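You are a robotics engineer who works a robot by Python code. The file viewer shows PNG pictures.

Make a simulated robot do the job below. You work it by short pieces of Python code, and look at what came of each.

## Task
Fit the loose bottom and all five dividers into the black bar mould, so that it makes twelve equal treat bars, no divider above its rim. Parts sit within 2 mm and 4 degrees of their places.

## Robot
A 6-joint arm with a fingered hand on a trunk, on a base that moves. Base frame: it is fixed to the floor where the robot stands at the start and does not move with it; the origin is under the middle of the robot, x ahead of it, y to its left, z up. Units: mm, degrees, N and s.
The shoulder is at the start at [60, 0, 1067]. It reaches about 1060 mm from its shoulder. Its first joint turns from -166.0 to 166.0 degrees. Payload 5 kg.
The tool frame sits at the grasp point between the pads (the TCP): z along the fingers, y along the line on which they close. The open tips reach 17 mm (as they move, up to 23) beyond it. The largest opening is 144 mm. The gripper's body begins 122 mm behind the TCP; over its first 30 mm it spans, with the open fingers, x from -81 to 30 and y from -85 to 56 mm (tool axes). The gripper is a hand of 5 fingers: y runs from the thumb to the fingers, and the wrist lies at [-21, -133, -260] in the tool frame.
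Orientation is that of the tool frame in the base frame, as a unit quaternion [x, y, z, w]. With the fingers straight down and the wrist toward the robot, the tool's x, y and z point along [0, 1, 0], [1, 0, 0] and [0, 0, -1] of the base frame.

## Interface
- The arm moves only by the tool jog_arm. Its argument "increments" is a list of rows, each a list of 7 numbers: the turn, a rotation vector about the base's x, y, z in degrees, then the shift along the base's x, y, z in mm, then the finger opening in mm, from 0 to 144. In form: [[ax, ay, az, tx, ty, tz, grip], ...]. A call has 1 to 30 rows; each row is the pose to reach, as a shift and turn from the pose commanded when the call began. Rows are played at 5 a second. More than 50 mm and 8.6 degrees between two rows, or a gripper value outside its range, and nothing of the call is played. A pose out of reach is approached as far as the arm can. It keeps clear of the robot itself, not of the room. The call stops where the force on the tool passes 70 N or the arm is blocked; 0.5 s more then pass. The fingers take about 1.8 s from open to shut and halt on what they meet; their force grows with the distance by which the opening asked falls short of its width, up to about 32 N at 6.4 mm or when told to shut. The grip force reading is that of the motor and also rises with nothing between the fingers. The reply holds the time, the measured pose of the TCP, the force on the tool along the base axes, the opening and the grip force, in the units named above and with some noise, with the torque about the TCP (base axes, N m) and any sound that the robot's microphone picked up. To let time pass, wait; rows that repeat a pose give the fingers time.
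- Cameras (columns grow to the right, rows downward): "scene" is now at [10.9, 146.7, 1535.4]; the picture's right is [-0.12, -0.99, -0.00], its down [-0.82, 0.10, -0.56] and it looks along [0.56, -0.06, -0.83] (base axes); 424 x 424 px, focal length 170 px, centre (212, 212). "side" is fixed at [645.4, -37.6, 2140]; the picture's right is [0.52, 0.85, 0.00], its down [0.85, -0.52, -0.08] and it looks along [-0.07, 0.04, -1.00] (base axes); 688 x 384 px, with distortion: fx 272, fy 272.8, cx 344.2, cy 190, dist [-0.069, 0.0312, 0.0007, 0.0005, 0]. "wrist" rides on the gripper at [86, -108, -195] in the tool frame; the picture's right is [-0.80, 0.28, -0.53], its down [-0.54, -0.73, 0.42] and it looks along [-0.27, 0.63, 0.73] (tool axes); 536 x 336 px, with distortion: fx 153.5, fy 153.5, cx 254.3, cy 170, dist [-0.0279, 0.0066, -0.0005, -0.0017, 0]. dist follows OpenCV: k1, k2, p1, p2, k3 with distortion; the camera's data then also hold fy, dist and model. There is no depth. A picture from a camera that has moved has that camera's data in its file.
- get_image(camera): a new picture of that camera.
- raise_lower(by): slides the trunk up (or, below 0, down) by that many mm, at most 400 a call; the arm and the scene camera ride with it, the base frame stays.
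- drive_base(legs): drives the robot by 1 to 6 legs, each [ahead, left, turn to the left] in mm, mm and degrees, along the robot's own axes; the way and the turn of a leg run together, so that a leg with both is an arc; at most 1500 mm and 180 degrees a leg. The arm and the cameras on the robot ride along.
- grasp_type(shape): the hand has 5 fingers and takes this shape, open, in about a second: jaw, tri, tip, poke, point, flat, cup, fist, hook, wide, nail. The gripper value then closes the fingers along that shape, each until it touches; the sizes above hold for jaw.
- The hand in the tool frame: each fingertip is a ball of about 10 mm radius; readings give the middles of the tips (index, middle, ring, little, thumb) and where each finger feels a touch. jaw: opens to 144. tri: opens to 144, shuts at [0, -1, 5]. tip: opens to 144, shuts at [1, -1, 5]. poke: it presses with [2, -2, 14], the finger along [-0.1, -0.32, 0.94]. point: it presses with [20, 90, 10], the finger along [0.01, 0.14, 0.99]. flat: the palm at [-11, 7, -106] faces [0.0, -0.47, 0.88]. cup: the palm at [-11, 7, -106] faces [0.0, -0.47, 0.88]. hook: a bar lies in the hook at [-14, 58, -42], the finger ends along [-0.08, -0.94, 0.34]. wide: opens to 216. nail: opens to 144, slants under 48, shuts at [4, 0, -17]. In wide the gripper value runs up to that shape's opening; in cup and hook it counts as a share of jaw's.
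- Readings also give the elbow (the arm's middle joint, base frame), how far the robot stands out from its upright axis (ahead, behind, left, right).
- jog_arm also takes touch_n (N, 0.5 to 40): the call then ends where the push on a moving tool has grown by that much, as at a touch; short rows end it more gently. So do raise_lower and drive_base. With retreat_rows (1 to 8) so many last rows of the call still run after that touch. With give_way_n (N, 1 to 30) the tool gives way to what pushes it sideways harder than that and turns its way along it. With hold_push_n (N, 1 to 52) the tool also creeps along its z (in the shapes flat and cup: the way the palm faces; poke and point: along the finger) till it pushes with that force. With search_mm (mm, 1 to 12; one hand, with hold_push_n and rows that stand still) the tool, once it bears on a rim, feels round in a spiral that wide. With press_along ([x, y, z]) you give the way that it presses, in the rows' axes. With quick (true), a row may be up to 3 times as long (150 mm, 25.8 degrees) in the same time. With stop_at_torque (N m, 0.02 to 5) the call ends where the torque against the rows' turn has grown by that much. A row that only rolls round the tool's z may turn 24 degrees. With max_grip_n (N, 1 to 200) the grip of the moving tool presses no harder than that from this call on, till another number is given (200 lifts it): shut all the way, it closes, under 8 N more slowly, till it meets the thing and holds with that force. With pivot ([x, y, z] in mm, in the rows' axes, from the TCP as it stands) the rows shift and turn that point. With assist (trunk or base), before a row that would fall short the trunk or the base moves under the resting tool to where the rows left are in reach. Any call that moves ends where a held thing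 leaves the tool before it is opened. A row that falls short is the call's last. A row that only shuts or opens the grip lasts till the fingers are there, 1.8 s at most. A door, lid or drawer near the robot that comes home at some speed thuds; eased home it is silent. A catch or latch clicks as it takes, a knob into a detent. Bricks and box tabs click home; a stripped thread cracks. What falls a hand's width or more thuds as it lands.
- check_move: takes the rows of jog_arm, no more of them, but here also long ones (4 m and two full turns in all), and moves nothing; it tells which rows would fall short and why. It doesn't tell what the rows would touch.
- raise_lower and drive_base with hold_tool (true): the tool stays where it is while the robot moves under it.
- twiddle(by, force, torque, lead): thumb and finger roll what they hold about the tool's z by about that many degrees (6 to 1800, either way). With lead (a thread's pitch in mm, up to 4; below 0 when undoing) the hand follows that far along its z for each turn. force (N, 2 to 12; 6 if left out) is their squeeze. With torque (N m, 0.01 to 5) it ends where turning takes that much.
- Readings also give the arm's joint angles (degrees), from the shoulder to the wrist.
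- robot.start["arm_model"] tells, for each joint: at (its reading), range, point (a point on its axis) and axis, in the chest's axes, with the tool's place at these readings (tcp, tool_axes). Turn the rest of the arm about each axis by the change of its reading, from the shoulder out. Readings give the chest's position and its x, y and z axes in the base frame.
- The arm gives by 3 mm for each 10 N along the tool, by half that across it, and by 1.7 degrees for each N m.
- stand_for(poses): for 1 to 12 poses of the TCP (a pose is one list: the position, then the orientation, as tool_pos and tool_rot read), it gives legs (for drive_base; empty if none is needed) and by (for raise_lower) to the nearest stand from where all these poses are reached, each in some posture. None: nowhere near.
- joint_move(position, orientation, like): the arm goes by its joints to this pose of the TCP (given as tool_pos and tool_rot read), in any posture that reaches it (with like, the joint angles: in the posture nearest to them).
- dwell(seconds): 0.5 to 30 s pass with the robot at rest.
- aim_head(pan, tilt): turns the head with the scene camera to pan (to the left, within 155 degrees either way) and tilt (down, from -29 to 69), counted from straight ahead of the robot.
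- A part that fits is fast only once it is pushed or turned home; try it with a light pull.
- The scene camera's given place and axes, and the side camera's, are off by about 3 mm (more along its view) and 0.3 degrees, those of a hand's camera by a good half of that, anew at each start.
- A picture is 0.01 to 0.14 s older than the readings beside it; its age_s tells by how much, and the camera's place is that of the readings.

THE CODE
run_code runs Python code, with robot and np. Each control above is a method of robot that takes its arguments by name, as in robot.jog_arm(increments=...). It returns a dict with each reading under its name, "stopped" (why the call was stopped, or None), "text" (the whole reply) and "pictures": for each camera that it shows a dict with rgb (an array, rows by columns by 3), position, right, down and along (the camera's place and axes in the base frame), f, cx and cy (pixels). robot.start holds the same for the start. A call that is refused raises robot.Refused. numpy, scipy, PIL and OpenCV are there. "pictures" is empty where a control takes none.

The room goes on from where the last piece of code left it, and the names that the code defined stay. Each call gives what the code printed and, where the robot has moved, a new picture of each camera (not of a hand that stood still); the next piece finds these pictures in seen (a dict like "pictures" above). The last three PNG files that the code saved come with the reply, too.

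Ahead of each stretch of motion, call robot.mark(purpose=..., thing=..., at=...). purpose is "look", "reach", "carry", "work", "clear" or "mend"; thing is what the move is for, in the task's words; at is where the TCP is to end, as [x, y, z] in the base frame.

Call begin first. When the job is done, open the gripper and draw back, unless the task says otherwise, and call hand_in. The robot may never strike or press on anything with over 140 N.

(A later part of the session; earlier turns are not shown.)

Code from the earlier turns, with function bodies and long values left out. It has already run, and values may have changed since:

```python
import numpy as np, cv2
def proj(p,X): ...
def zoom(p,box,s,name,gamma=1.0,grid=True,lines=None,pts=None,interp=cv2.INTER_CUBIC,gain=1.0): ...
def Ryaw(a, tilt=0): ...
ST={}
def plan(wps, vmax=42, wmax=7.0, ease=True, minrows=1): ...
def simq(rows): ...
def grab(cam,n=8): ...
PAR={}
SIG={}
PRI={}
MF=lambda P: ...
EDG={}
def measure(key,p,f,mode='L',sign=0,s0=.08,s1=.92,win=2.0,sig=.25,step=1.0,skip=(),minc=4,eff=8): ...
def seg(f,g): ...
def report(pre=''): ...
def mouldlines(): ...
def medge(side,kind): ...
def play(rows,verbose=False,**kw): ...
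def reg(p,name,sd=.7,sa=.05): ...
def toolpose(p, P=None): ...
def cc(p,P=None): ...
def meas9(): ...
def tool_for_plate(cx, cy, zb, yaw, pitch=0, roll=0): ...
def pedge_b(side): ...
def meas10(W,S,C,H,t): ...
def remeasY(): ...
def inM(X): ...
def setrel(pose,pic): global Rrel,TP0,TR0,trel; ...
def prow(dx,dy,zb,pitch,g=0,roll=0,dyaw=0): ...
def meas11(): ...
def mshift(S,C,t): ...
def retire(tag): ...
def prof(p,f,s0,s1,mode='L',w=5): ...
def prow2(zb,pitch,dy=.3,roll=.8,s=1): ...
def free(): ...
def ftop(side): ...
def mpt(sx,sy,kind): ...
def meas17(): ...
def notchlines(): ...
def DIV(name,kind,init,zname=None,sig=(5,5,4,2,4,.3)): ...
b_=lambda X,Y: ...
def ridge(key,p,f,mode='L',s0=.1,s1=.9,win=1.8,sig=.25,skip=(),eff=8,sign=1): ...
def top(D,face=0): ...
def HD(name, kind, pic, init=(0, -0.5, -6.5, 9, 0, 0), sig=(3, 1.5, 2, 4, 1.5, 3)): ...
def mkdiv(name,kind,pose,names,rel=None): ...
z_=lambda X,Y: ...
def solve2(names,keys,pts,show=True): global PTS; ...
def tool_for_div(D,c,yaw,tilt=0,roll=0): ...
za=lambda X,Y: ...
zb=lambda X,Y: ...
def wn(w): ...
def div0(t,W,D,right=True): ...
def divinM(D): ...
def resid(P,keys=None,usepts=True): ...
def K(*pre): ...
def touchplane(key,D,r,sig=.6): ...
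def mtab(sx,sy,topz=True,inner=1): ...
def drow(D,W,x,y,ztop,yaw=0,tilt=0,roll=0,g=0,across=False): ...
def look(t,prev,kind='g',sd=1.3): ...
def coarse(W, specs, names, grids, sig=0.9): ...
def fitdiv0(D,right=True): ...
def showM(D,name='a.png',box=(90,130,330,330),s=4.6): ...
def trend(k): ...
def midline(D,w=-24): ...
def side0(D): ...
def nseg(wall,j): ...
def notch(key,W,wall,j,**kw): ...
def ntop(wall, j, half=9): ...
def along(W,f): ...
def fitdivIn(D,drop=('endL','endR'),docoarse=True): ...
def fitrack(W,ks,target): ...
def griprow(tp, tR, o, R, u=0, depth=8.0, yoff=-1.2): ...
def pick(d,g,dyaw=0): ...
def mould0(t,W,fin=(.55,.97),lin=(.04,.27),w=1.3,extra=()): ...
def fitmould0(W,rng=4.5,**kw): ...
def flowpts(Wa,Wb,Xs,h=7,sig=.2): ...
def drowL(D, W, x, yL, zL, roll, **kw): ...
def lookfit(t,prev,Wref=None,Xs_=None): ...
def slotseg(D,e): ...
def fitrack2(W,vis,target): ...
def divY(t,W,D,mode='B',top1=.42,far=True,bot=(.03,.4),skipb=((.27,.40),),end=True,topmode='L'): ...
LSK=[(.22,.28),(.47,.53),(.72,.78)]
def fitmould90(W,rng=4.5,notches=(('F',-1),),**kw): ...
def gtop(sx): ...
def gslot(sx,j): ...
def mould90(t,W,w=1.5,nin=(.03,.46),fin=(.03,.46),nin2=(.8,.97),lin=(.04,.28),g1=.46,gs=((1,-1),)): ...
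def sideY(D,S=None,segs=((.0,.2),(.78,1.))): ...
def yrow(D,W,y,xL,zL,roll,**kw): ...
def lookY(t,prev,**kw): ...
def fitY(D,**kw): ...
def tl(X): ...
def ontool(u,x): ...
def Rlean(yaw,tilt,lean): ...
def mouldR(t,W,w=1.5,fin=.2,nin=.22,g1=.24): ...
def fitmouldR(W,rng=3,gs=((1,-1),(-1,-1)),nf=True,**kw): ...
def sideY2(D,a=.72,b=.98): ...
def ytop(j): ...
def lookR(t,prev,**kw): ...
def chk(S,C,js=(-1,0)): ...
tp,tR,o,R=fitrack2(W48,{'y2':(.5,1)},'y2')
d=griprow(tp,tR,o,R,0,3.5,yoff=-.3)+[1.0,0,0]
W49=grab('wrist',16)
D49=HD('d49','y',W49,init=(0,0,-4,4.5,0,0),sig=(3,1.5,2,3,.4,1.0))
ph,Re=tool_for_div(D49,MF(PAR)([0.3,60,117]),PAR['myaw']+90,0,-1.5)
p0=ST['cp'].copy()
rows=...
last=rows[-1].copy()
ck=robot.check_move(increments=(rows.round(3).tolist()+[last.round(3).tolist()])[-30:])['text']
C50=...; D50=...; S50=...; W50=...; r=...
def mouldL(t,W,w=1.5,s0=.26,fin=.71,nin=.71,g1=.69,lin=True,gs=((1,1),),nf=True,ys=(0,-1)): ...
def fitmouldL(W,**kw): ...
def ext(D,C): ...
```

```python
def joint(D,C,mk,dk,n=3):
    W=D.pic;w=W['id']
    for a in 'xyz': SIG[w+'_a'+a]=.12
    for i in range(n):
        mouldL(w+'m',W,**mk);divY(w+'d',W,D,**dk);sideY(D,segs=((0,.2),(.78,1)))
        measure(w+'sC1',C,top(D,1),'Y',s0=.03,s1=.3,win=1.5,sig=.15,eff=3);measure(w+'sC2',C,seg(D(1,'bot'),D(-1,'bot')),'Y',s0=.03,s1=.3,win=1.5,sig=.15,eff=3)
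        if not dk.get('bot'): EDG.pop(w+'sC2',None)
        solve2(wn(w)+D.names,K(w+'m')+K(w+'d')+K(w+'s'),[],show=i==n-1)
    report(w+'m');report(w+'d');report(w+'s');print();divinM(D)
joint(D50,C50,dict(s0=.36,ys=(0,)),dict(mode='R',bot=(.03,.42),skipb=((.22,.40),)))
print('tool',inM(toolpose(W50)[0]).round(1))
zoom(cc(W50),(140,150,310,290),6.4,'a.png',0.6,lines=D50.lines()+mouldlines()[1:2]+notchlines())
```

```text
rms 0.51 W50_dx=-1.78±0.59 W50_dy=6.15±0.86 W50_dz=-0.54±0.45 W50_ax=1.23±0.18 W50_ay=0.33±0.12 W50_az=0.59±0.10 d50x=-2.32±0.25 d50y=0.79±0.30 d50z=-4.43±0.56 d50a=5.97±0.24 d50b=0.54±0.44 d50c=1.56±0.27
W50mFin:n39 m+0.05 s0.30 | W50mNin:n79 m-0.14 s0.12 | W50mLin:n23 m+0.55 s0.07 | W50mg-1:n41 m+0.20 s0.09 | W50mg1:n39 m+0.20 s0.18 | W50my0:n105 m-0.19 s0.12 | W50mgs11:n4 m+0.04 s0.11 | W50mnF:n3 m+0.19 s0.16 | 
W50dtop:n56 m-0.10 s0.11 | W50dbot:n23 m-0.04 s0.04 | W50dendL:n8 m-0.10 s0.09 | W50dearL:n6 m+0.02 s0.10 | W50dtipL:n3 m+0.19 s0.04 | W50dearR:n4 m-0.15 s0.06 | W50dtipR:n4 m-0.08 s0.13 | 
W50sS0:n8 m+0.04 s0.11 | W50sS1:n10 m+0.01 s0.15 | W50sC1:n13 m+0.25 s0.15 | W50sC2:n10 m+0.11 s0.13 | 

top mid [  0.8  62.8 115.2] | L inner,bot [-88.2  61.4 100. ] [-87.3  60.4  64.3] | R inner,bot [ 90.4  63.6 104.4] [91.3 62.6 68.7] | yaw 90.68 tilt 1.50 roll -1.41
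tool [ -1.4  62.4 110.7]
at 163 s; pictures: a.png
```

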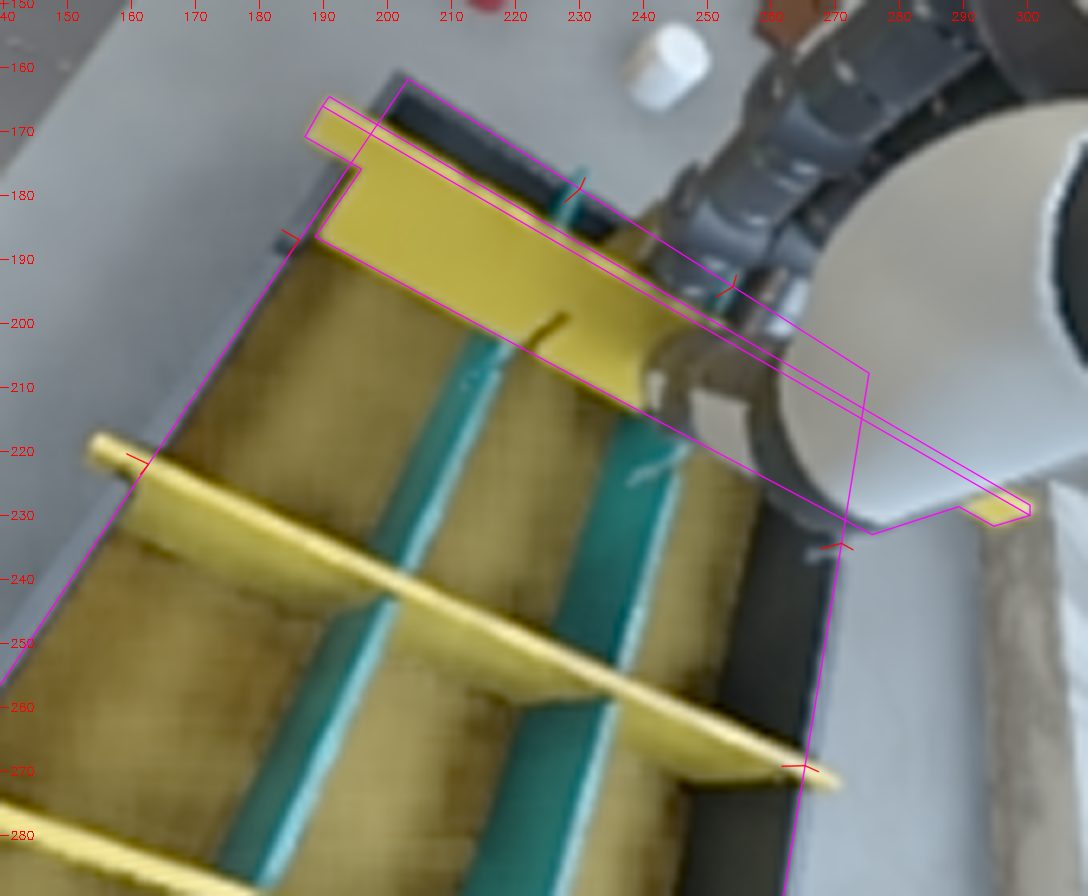

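```python
rows=[yrow(D50,W50,60.1,-88.5,zL,ro,tilt=.2) for zL,ro in[(62.5,-2.3),(59.5,-2.6),(55,-2.6),(50.5,-2.6),(45.5,-2.6),(41,-2.6),(37.8,-2.6)]]
print(np.round(rows,2)[[0,1,-1]])
r=play(rows,verbose=True,touch_n=4)
def lookL(t,prev,mk,dk):
    W,S,D=look(t,prev,'y',2.0);w=W['id'];C=grab('scene',12);D.C=C
    for a,v in zip('xyz',(.6,.15,.55)): PAR[w+'_a'+a]=PRI[w+'_a'+a]=v
    PAR[w+'_dx'],PAR[w+'_dy'],PAR[w+'_dz']=-1.5,3,0
    g=np.arange(-3,3.1,1.5)
    sp=[(medge('N','in'),'B',-1,.3,.68),(medge('F','in'),'L',1,.53,.66),(medge('F','in'),'L',1,.32,.47),(lambda P:ytop(0)(P)+[0,1.5,0],'Y',1,.05,.95)]
    coarse(W,sp,[w+'_dx',w+'_dy'],[g,g])
    fitmouldL(W,**mk);touchplane(w+'dtouch',D,D.r);SIG[D.name+'b']=1.5;SIG[D.name+'c']=1
    fitY(D,**dk);joint(D,C,mk,dk);print('tool',inM(toolpose(W)[0]).round(1))
    return W,S,D
W51,S51,D51=lookL(51,D50,dict(s0=.36,ys=(0,),fin=.66,nin=.68,g1=.66,gs=(),nf=False,lin=True),dict(mode='R',bot=(.03,.42),skipb=((.22,.40),)))
zoom(cc(W51),(140,140,320,290),6,'a.png',0.6,lines=D51.lines()+mouldlines()[1:2]+notchlines())
zoom(cc(W51),(175,150,255,215),13,'b.png',0.7,lines=D51.lines()+notchlines())
zoom(cc(D51.C),(60,190,130,265),13,'c.png',0.6,lines=D51.lines()[1:]+[(MF(PAR)([[-13,115.5,56],[-13,115.5,83],[13,115.5,83],[13,115.5,56]]),(255,0,0))])
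```

```text
[[  1.34  -0.83  -0.67  -1.78  -2.65  -0.46   0.  ]
 [  1.36  -1.13  -0.67  -2.03  -2.66  -3.01   0.  ]
 [  1.36  -1.13  -0.67  -2.03  -2.66 -24.71   0.  ]]
clock: 164.5
tool_pos: [473.6, 499.0, 889.3]
tool_rot: [-0.009, 0.998, 0.062, 0.022]
ft_force: [-1.7, -0.2, -0.4]
torque: [0.0, -0.02, 0.01]
finger_gap: 0.3
gripper_force: 14.5
shape: tri
fingertips: [[11.9, 8.3, 6.7], [-13.1, 9.2, 5.4], [-34.4, -6.1, -93.8], [-52.0, -7.4, -99.8], [0.3, -11.3, 4.3]]
touch: [[12.0, 0.9, 5.1], [-13.0, 0.4, 3.5], -, -, [-0.7, -1.9, 4.0]]
joint angles: [-49.3, 30.4, 0.0, 97.2, 52.9, 34.5, -100.7]
elbow: [256.4, 68.9, 1353.6]
joints allow a turn about the tool's z of: [20.0, -80.0]
trunk travel left (down, up): [-476.0, 114.0]
robot x, y, heading: [59.9, -92.4, 0.2]
stands out: [498.0, 319.0, 654.0, 319.0]
chest position: [60.3, -91.5, 1067.7]
chest axes: [[1.0, 0.0031, -0.0007], [-0.0031, 1.0, -0.0019], [0.0007, 0.0019, 1.0]]
head pan, tilt: [-6.6, 55.8]
rms 0.39 W51_dx=-3.10±0.55 W51_dy=4.03±0.91 W51_dz=0.60±0.64 W51_ax=1.18±0.20 W51_ay=-0.01±0.17 W51_az=0.66±0.11
W51mFin:n34 m+0.10 s0.25 | W51mNin:n78 m-0.21 s0.17 | W51mLin:n24 m+0.24 s0.09 | W51mg-1:n37 m+0.30 s0.08 | W51mg1:n35 m+0.30 s0.13 | W51my0:n108 m-0.30 s0.12 | 
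rms 0.31 d51x=-2.45±0.27 d51y=0.79±0.35 d51z=-4.49±0.64 d51a=5.91±0.28 d51b=0.53±0.51 d51c=1.63±0.31
W51dtop:n56 m+0.00 s0.11 | W51dbot:n23 m-0.00 s0.04 | W51dendL:n8 m-0.17 s0.29 | W51dearL:n6 m+0.08 s0.09 | W51dtipL:n3 m+0.13 s0.03 | W51dearR:n4 m-0.08 s0.04 | W51dtipR:n4 m-0.07 s0.08 | 
top mid [-1.5 58.5 90.9] | L inner,bot [-90.1  58.3  73.3] [-88.3  58.4  37.7] | R inner,bot [88.4 58.6 82.3] [90.2 58.6 46.7] | yaw 90.08 tilt -0.04 roll -2.88
rms 0.48 W51_dx=-2.65±0.47 W51_dy=3.58±0.78 W51_dz=0.77±0.49 W51_ax=1.05±0.18 W51_ay=0.04±0.13 W51_az=0.60±0.08 d51x=-2.42±0.26 d51y=0.82±0.32 d51z=-4.36±0.60 d51a=5.80±0.25 d51b=0.50±0.47 d51c=1.58±0.28
W51mFin:n34 m+0.13 s0.24 | W51mNin:n78 m-0.22 s0.17 | W51mLin:n24 m+0.37 s0.08 | W51mg-1:n37 m+0.30 s0.10 | W51mg1:n35 m+0.30 s0.14 | W51my0:n108 m-0.30 s0.10 | 
W51dtop:n56 m+0.00 s0.12 | W51dbot:n23 m-0.06 s0.04 | W51dendL:n8 m-0.17 s0.26 | W51dearL:n6 m+0.06 s0.10 | W51dtipL:n3 m+0.13 s0.03 | W51dearR:n4 m-0.11 s0.04 | W51dtipR:n4 m-0.07 s0.08 | 
W51sS0:n8 m+0.05 s0.23 | W51sS1:n9 m+0.07 s0.15 | W51sC1:n13 m-0.26 s0.38 | W51sC2:n10 m+0.14 s0.12 | 

top mid [-1.5 58.4 90.9] | L inner,bot [-90.1  58.4  73.5] [-88.4  58.5  37.9] | R inner,bot [88.4 58.6 82.3] [90.1 58.8 46.6] | yaw 90.10 tilt -0.25 roll -2.81
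tool [-3.7 58.1 86.4]
at 165 s; pictures: scene, wrist, side, a.png, b.png, c.png
```

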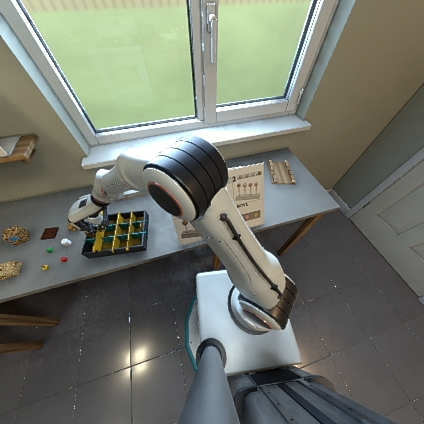

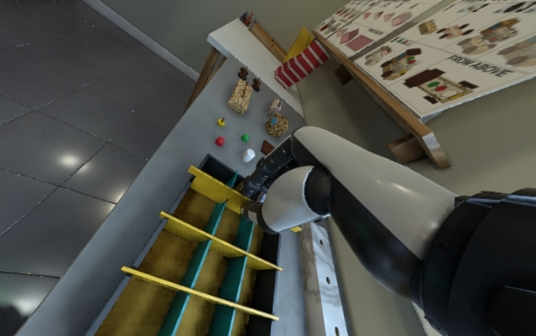

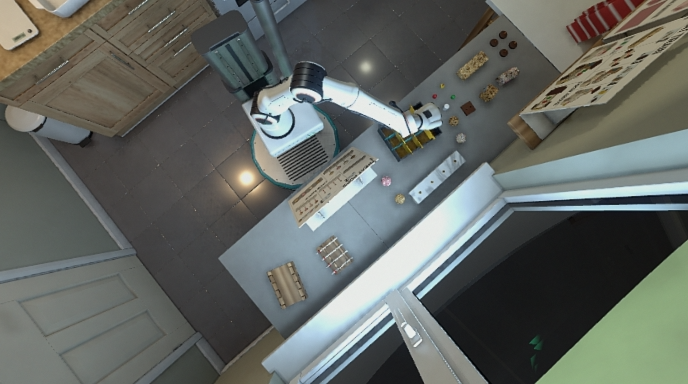

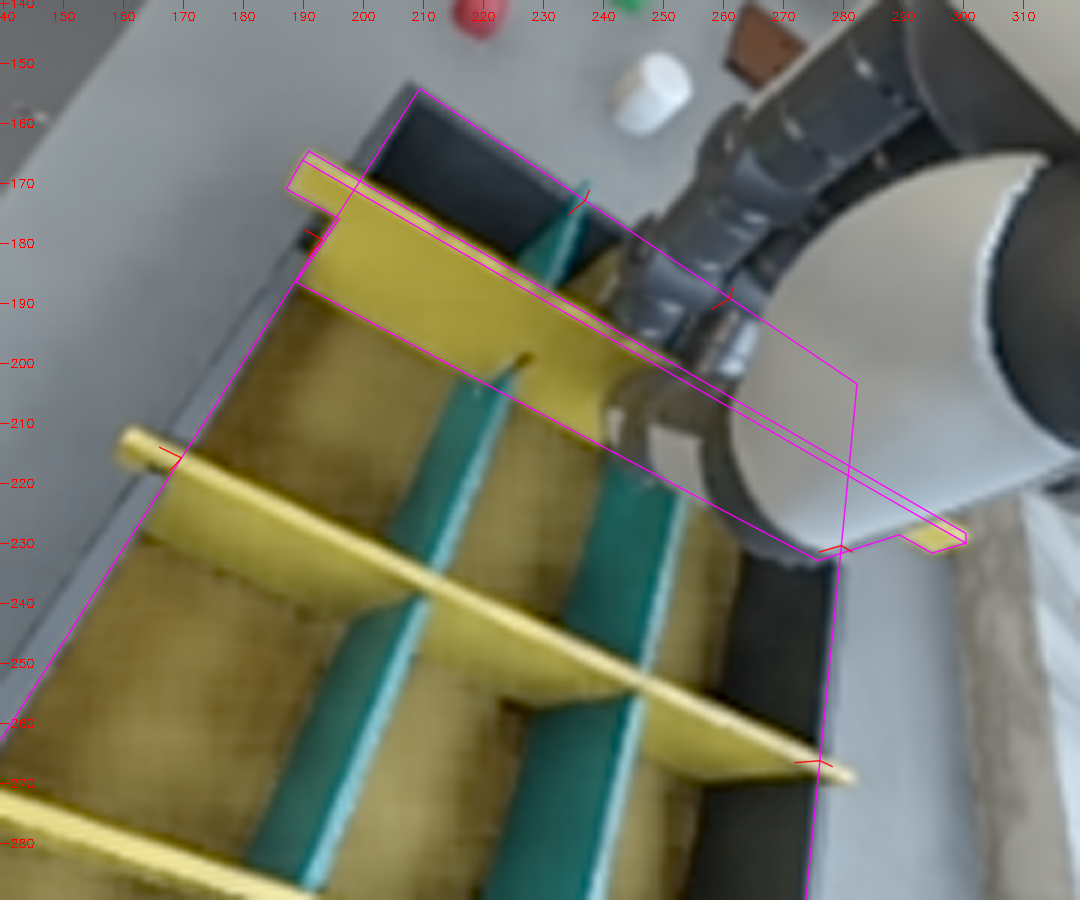

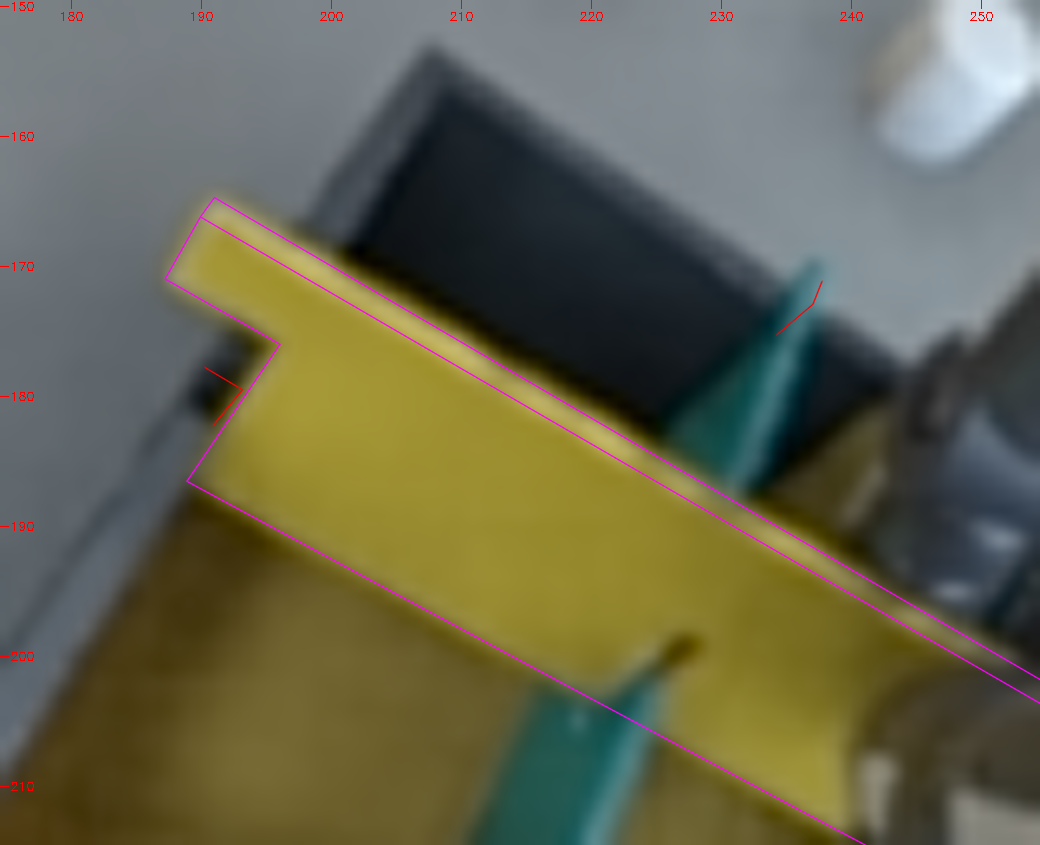

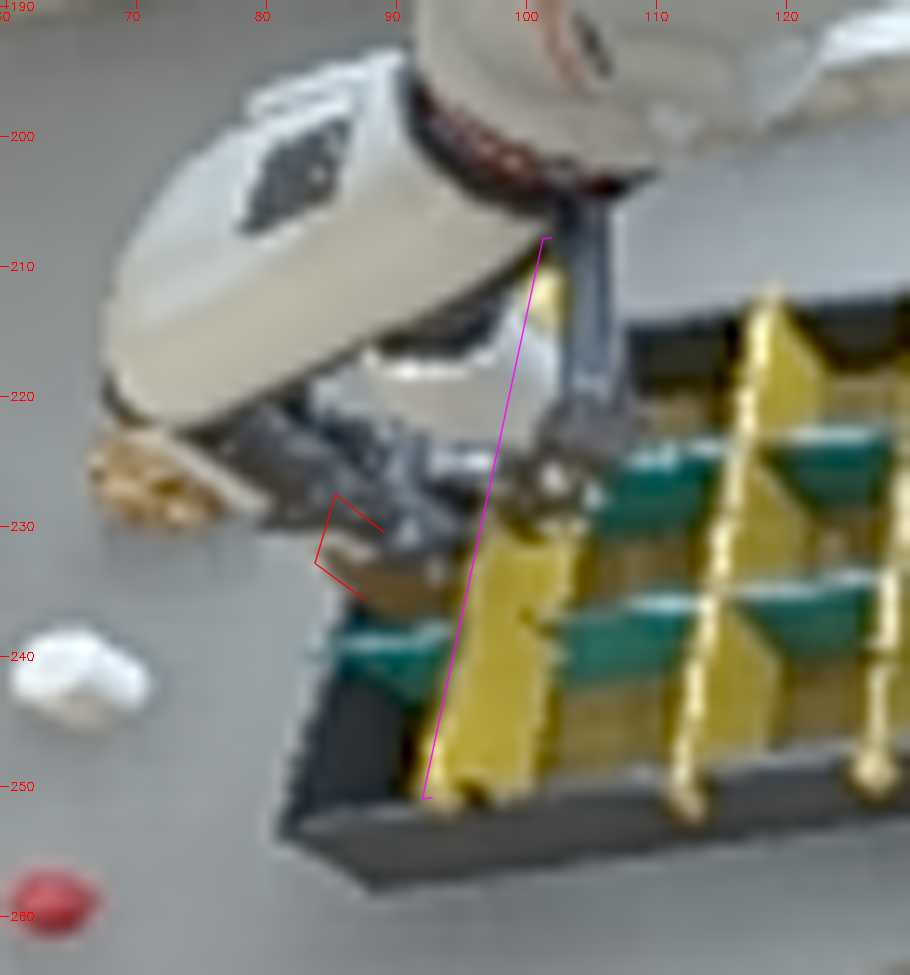

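```python
rows=[yrow(D51,W51,60.1,xL,zL,ro,tilt=-.2) for xL,zL,ro in[(-89.5,37.6,-2.5),(-89.9,36.3,-1.6),(-89.8,34,-.7),(-89.5,30.5,0),(-89.3,26,0),(-89.3,22,0),(-89.3,19.3,0),(-89.3,18.3,0),(-89.3,18.3,0),(-89.3,18.3,0)]]
print(np.round(rows,2)[[0,3,-1]])
r=play(rows,verbose=True,touch_n=4.5)
W52,S52,D52=lookL(52,D51,dict(s0=.37,ys=(0,),fin=.66,nin=.68,g1=.66,gs=(),nf=False,lin=True),dict(mode='R',bot=(.05,.2),skipb=(),end=False))
zoom(cc(W52),(140,130,330,290),5.6,'a.png',0.6,lines=D52.lines()+mouldlines()[1:2]+notchlines()+[(MF(PAR)([[-13,115.5,56],[-13,115.5,83],[13,115.5,83],[13,115.5,56]]),(255,0,0))])
zoom(cc(W52),(175,145,275,215),11,'b.png',0.7)
zoom(cc(D52.C),(60,190,130,265),13,'c.png',0.6)
```

```text
[[ -0.06   0.31  -0.09  -0.92   1.63  -0.73   0.  ]
 [ -0.16   2.8   -0.09   1.09   1.7  -11.58   0.  ]
 [ -0.16   2.8   -0.09   1.29   1.71 -23.78   0.  ]]
clock: 166.7
tool_pos: [476.3, 501.6, 865.2]
tool_rot: [-0.008, 0.998, 0.059, -0.001]
ft_force: [-0.2, -0.1, -0.4]
mean force: [0.19, -0.06, -0.41]
torque: [0.01, -0.01, 0.02]
finger_gap: 0.3
gripper_force: 14.1
shape: tri
fingertips: [[11.9, 8.3, 6.7], [-13.1, 9.2, 5.4], [-34.4, -6.1, -93.8], [-52.0, -7.4, -99.8], [0.3, -11.3, 4.3]]
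touch: [[12.2, 1.2, 4.8], [-13.5, 1.9, 4.0], -, -, [-0.1, -2.6, 3.9]]
joint angles: [-48.5, 34.0, 0.0, 95.1, 53.7, 36.6, -101.9]
elbow: [270.4, 80.5, 1341.5]
joints allow a turn about the tool's z of: [20.0, -80.0]
trunk travel left (down, up): [-476.0, 114.0]
robot x, y, heading: [59.9, -92.4, 0.2]
stands out: [506.0, 319.0, 656.0, 319.0]
chest position: [60.3, -91.5, 1067.7]
chest axes: [[1.0, 0.0031, -0.0008], [-0.0031, 1.0, -0.0019], [0.0008, 0.0019, 1.0]]
head pan, tilt: [-6.6, 55.8]
rms 0.36 W52_dx=-2.76±0.49 W52_dy=3.37±0.73 W52_dz=0.19±0.53 W52_ax=1.07±0.17 W52_ay=0.06±0.16 W52_az=0.66±0.10
W52mFin:n21 m-0.11 s0.18 | W52mNin:n83 m-0.15 s0.15 | W52mLin:n25 m+0.21 s0.08 | W52mg-1:n38 m+0.10 s0.12 | W52mg1:n33 m+0.30 s0.45 | W52my0:n118 m-0.30 s0.14 | 
rms 0.68 d52x=-2.71±0.31 d52y=0.65±0.37 d52z=-4.28±0.66 d52a=5.32±0.31 d52b=1.28±0.57 d52c=2.21±0.33
W52dtop:n56 m+0.00 s0.22 | W52dbot:n10 m-0.04 s0.36 | W52dearL:n6 m+0.05 s0.09 | W52dtipL:n3 m+0.03 s0.01 | W52dearR:n4 m-0.04 s0.14 | W52dtipR:n4 m+0.10 s0.73 | 
top mid [ 1.4 59.3 66.6] | L inner,bot [-88.1  58.3  54.6] [-88.5  58.5  18.9] | R inner,bot [90.6 60.5 52.5] [90.2 60.7 16.8] | yaw 90.70 tilt -0.36 roll 0.68
rms 0.61 W52_dx=-2.53±0.41 W52_dy=3.72±0.70 W52_dz=0.31±0.40 W52_ax=0.98±0.17 W52_ay=0.08±0.11 W52_az=0.61±0.08 d52x=-2.50±0.31 d52y=1.39±0.40 d52z=-3.50±0.73 d52a=5.53±0.30 d52b=0.44±0.55 d52c=1.80±0.32
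W52mFin:n21 m-0.09 s0.18 | W52mNin:n83 m-0.15 s0.14 | W52mLin:n25 m+0.57 s0.07 | W52mg-1:n38 m+0.10 s0.13 | W52mg1:n32 m+0.30 s0.33 | W52my0:n118 m+0.20 s0.17 | 
W52dtop:n56 m-0.10 s0.24 | W52dbot:n10 m-0.14 s0.36 | W52dearL:n6 m-0.03 s0.08 | W52dtipL:n3 m+0.02 s0.04 | W52dearR:n4 m+0.20 s0.14 | W52dtipR:n4 m+0.16 s0.59 | 
W52sS0:n8 m+0.19 s0.06 | W52sS1:n9 m+0.22 s0.12 | W52sC1:n12 m+0.32 s0.13 | W52sC2:n8 m+0.33 s0.27 | 

top mid [ 1.2 60.7 66.1] | L inner,bot [-88.2  60.3  52.9] [-88.1  60.4  17.2] | R inner,bot [90.6 61.3 53.2] [90.6 61.4 17.5] | yaw 90.32 tilt -0.18 roll -0.09
tool [-1.3 59.8 62.4]
at 167 s; pictures: scene, wrist, side, a.png, b.png, c.png
```

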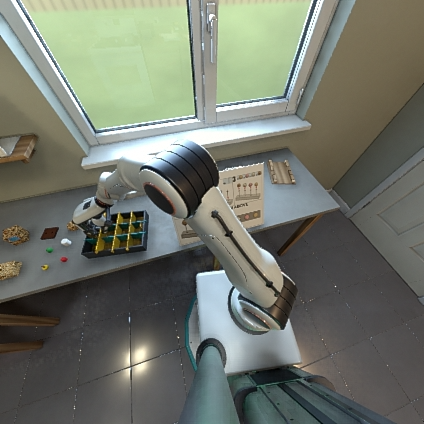

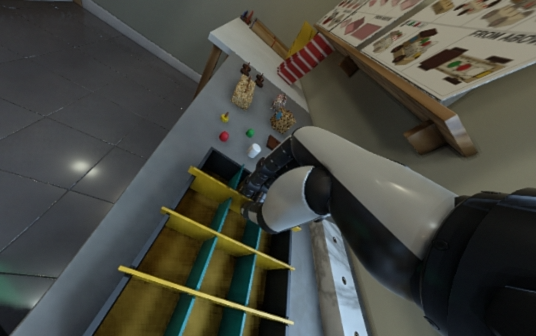

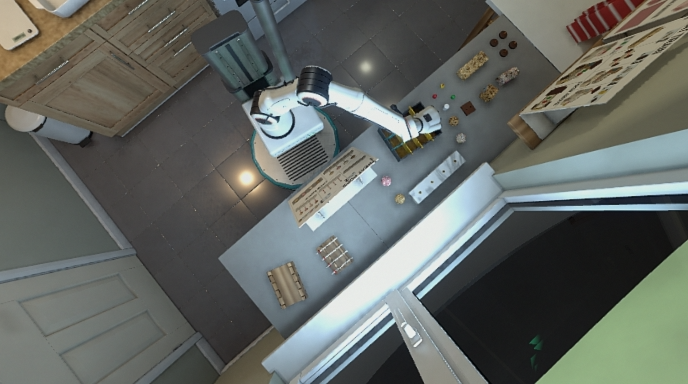

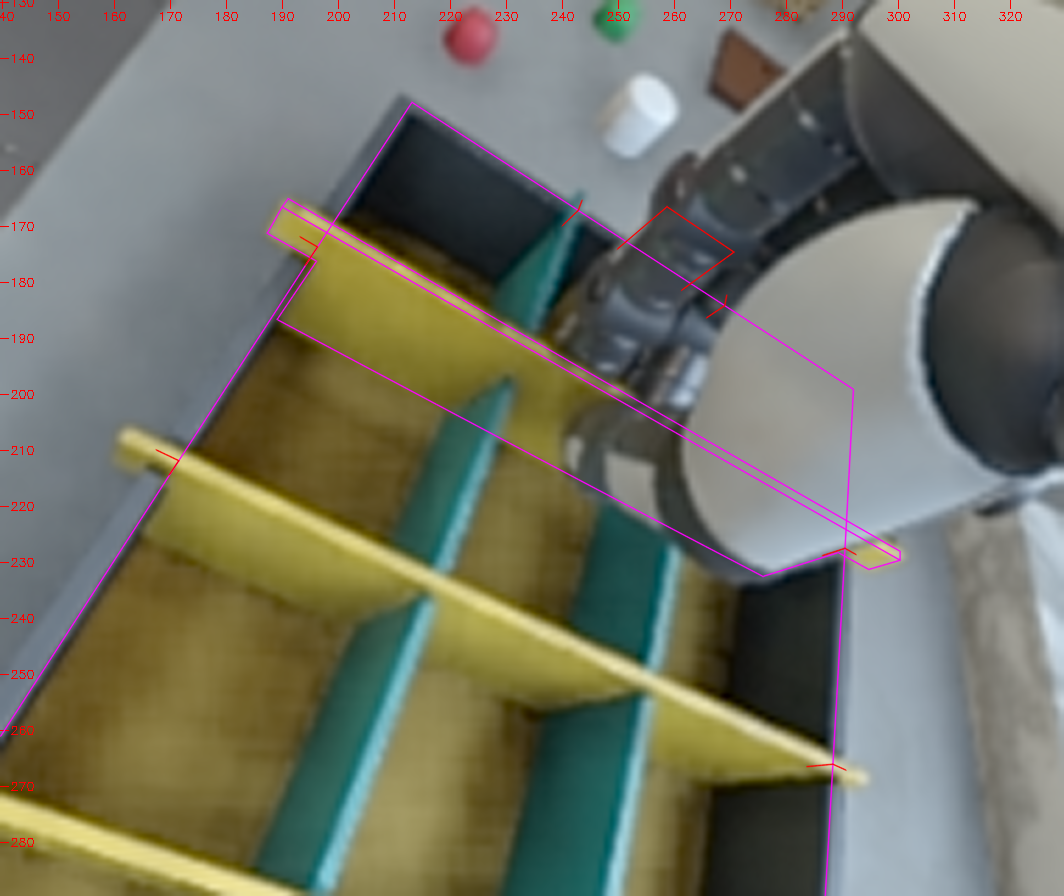

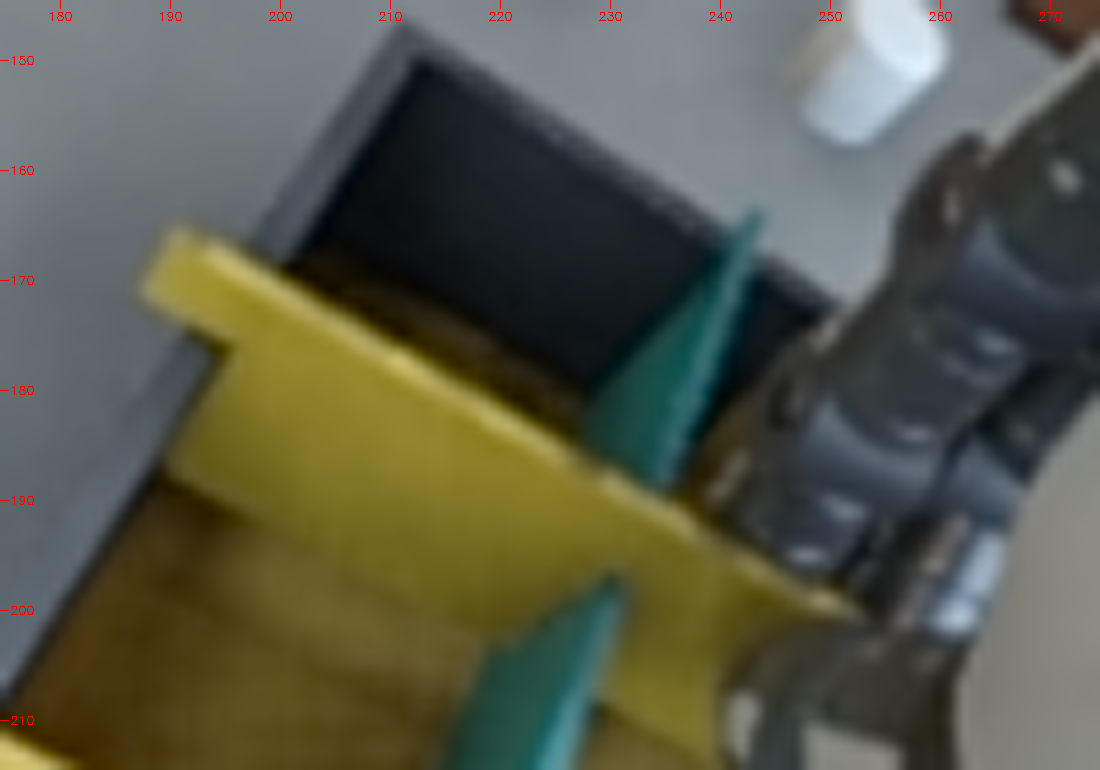

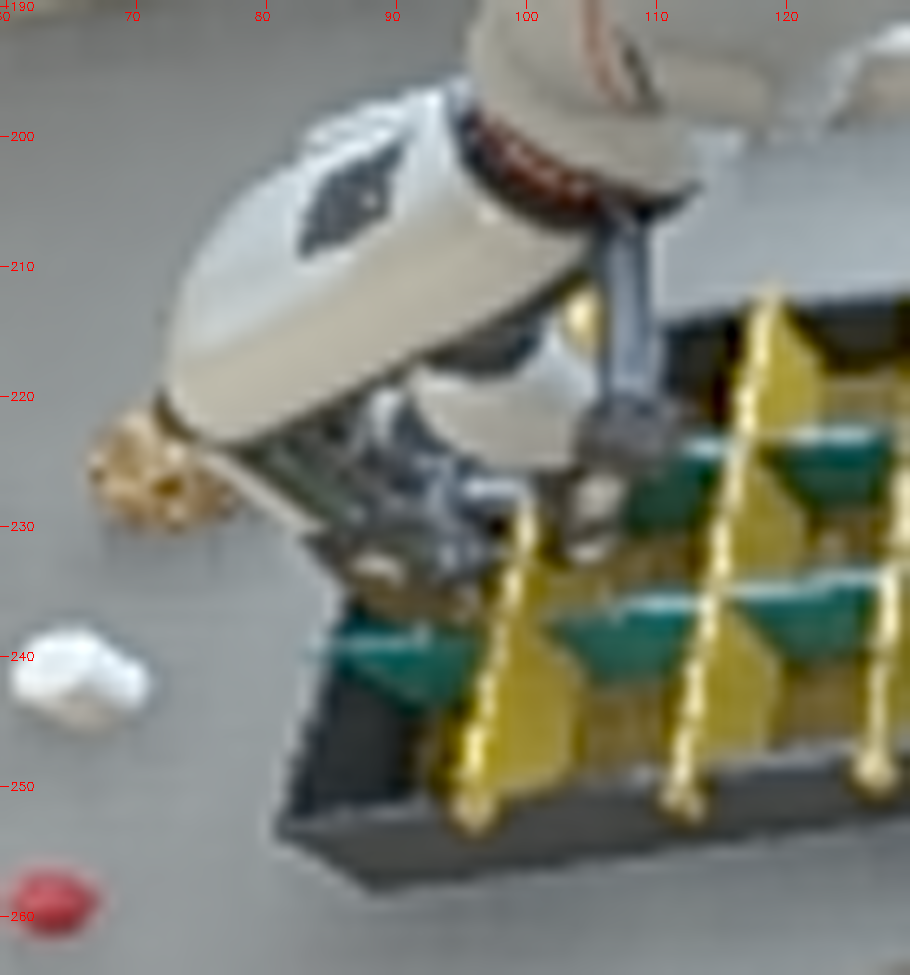

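```python
robot.mark(purpose="clear",thing="third yellow divider",at=list(ST['cp'].round(1)))
r=play([[0,0,0,0,0,0,10]],verbose=True)
W53=grab('wrist',16);reg(W53,'W53',2);S53=grab('side',12);C53=grab('scene',12)
for k in('dx','dy','dz','ax','ay','az'): PAR['W53_'+k]=PAR['W52_'+k]
zoom(cc(W53),(140,130,330,290),5.6,'a.png',0.6,lines=[ytop(1)(PAR),ytop(0)(PAR)]+mouldlines()[1:2])
zoom(cc(W53),(150,150,250,230),11,'b.png',0.7)
zoom(cc(C53),(60,190,130,265),13,'c.png',0.6)
```

```text
clock: 168.0
tool_pos: [476.4, 501.7, 865.5]
tool_rot: [-0.008, 0.998, 0.059, -0.001]
ft_force: [-0.6, -0.6, -0.8]
mean force: [-0.06, 0.18, -0.16]
torque: [0.02, -0.01, 0.0]
finger_gap: 10.7
gripper_force: 0.0
shape: tri
fingertips: [[12.7, 14.7, 4.7], [-13.2, 15.1, 4.5], [-34.7, -8.7, -85.5], [-52.4, -10.8, -95.6], [0.2, -14.7, 3.8]]
joint angles: [-48.5, 34.0, 0.0, 95.1, 53.7, 36.6, -101.9]
elbow: [270.4, 80.5, 1341.5]
joints allow a turn about the tool's z of: [20.0, -80.0]
trunk travel left (down, up): [-476.0, 114.0]
robot x, y, heading: [59.9, -92.4, 0.2]
stands out: [506.0, 319.0, 661.0, 319.0]
chest position: [60.3, -91.5, 1067.7]
chest axes: [[1.0, 0.0031, -0.0007], [-0.0031, 1.0, -0.0019], [0.0007, 0.0019, 1.0]]
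head pan, tilt: [-6.6, 55.8]
at 168 s; pictures: scene, wrist, side, a.png, b.png, c.png
```

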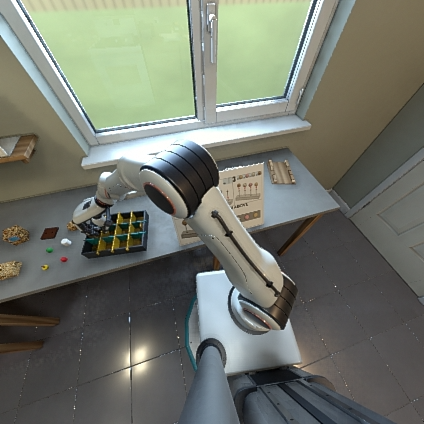

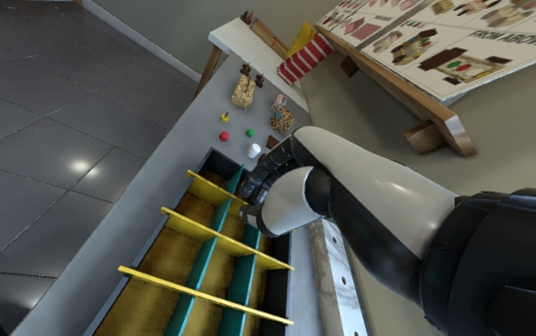

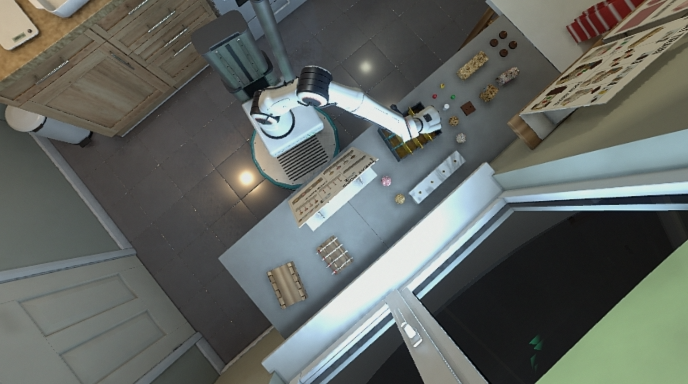

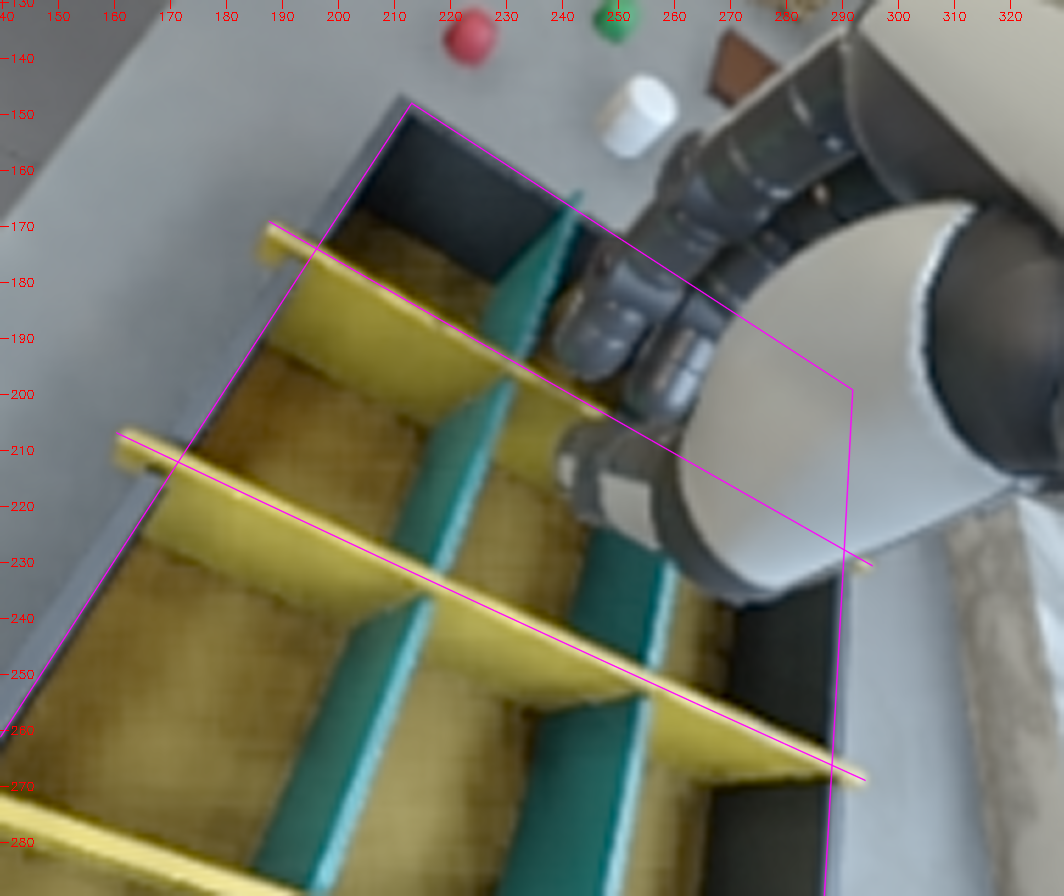

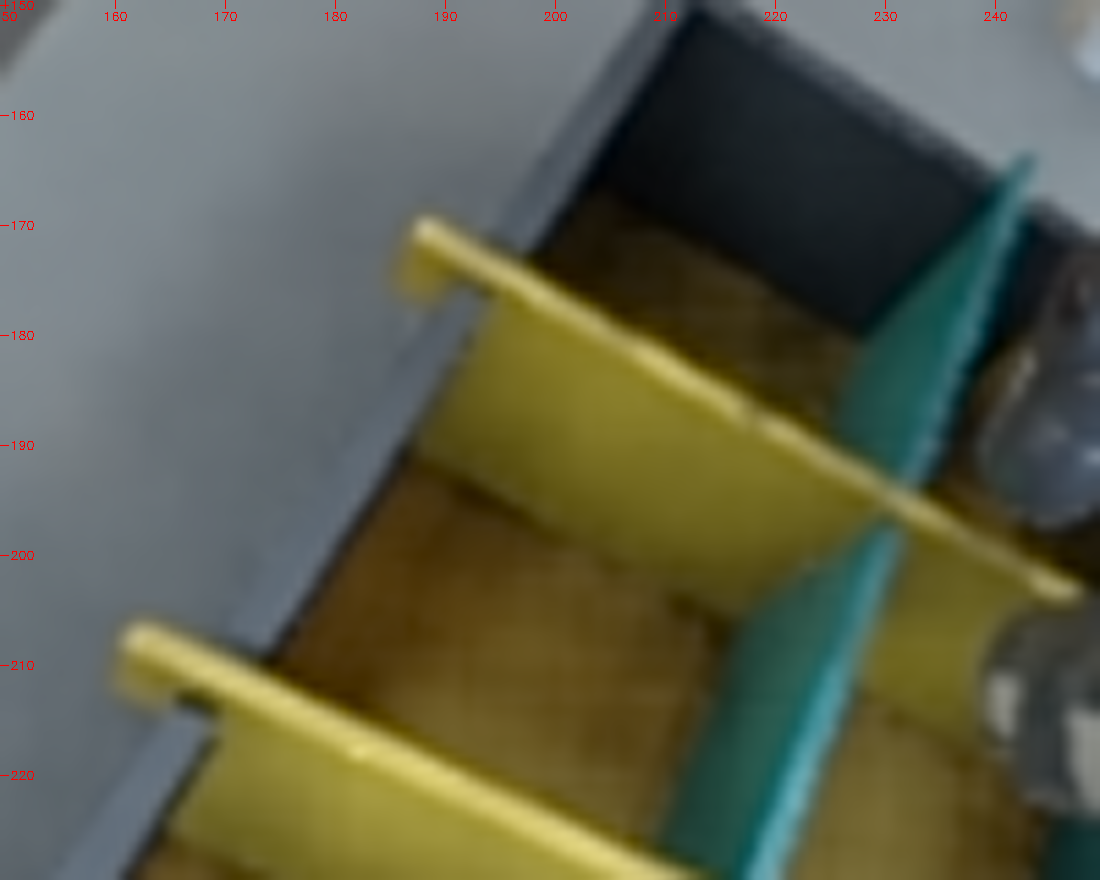

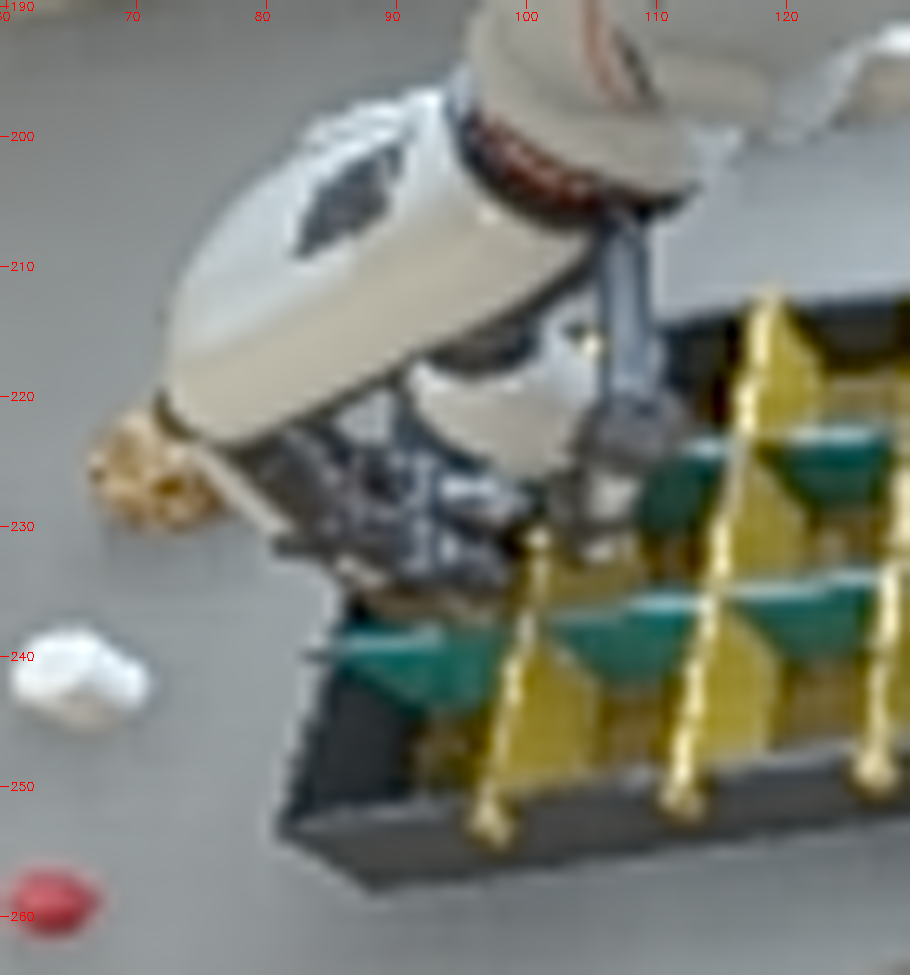

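```python
p0=ST['cp'].copy();pe=p0+[-25,0,160]
robot.mark(purpose="clear",thing="bar mould",at=list(pe.round(1)))
rows=plan([(p0+[0,-1,35],ST['cR'],10),(pe,ST['cR'],50)],vmax=35)
r=play(rows)
W54=grab('wrist',24);reg(W54,'W54',2);S54=grab('side',16);C54=grab('scene',16)
for k in('dx','dy','dz','ax','ay','az'): PAR['W54_'+k]=PRI['W54_'+k]=PAR['W40_'+k]
uv=proj(cc(W54),MF(PAR)([[sx*110,sy*140,57] for sx in(-1,1) for sy in(-1,1)]));print(uv.round())
b=(int(uv[:,0].min())-5,int(uv[:,1].min())-5,int(uv[:,0].max())+5,min(336,int(uv[:,1].max())+5))
zoom(cc(W54),b,7,'a.png',0.6)
zoom(cc(S54),(365,90,455,175),11,'b.png',0.6)
zoom(cc(C54),(70,195,160,268),12,'c.png',0.6)
```

```text
t 169.9 stop: None | pos [447.7, 500.7, 1024.7] yaw 90.91 z [-0.0029  0.1178 -0.993 ] | F [0.8, 0.2, 0.6] T [-0.03, 0.01, 0.02] | gap 50.7 gf 0.0
[[ 81. 358.]
 [193. 183.]
 [234. 379.]
 [263. 222.]]
at 170 s; pictures: scene, wrist, side, a.png, b.png, c.png
```

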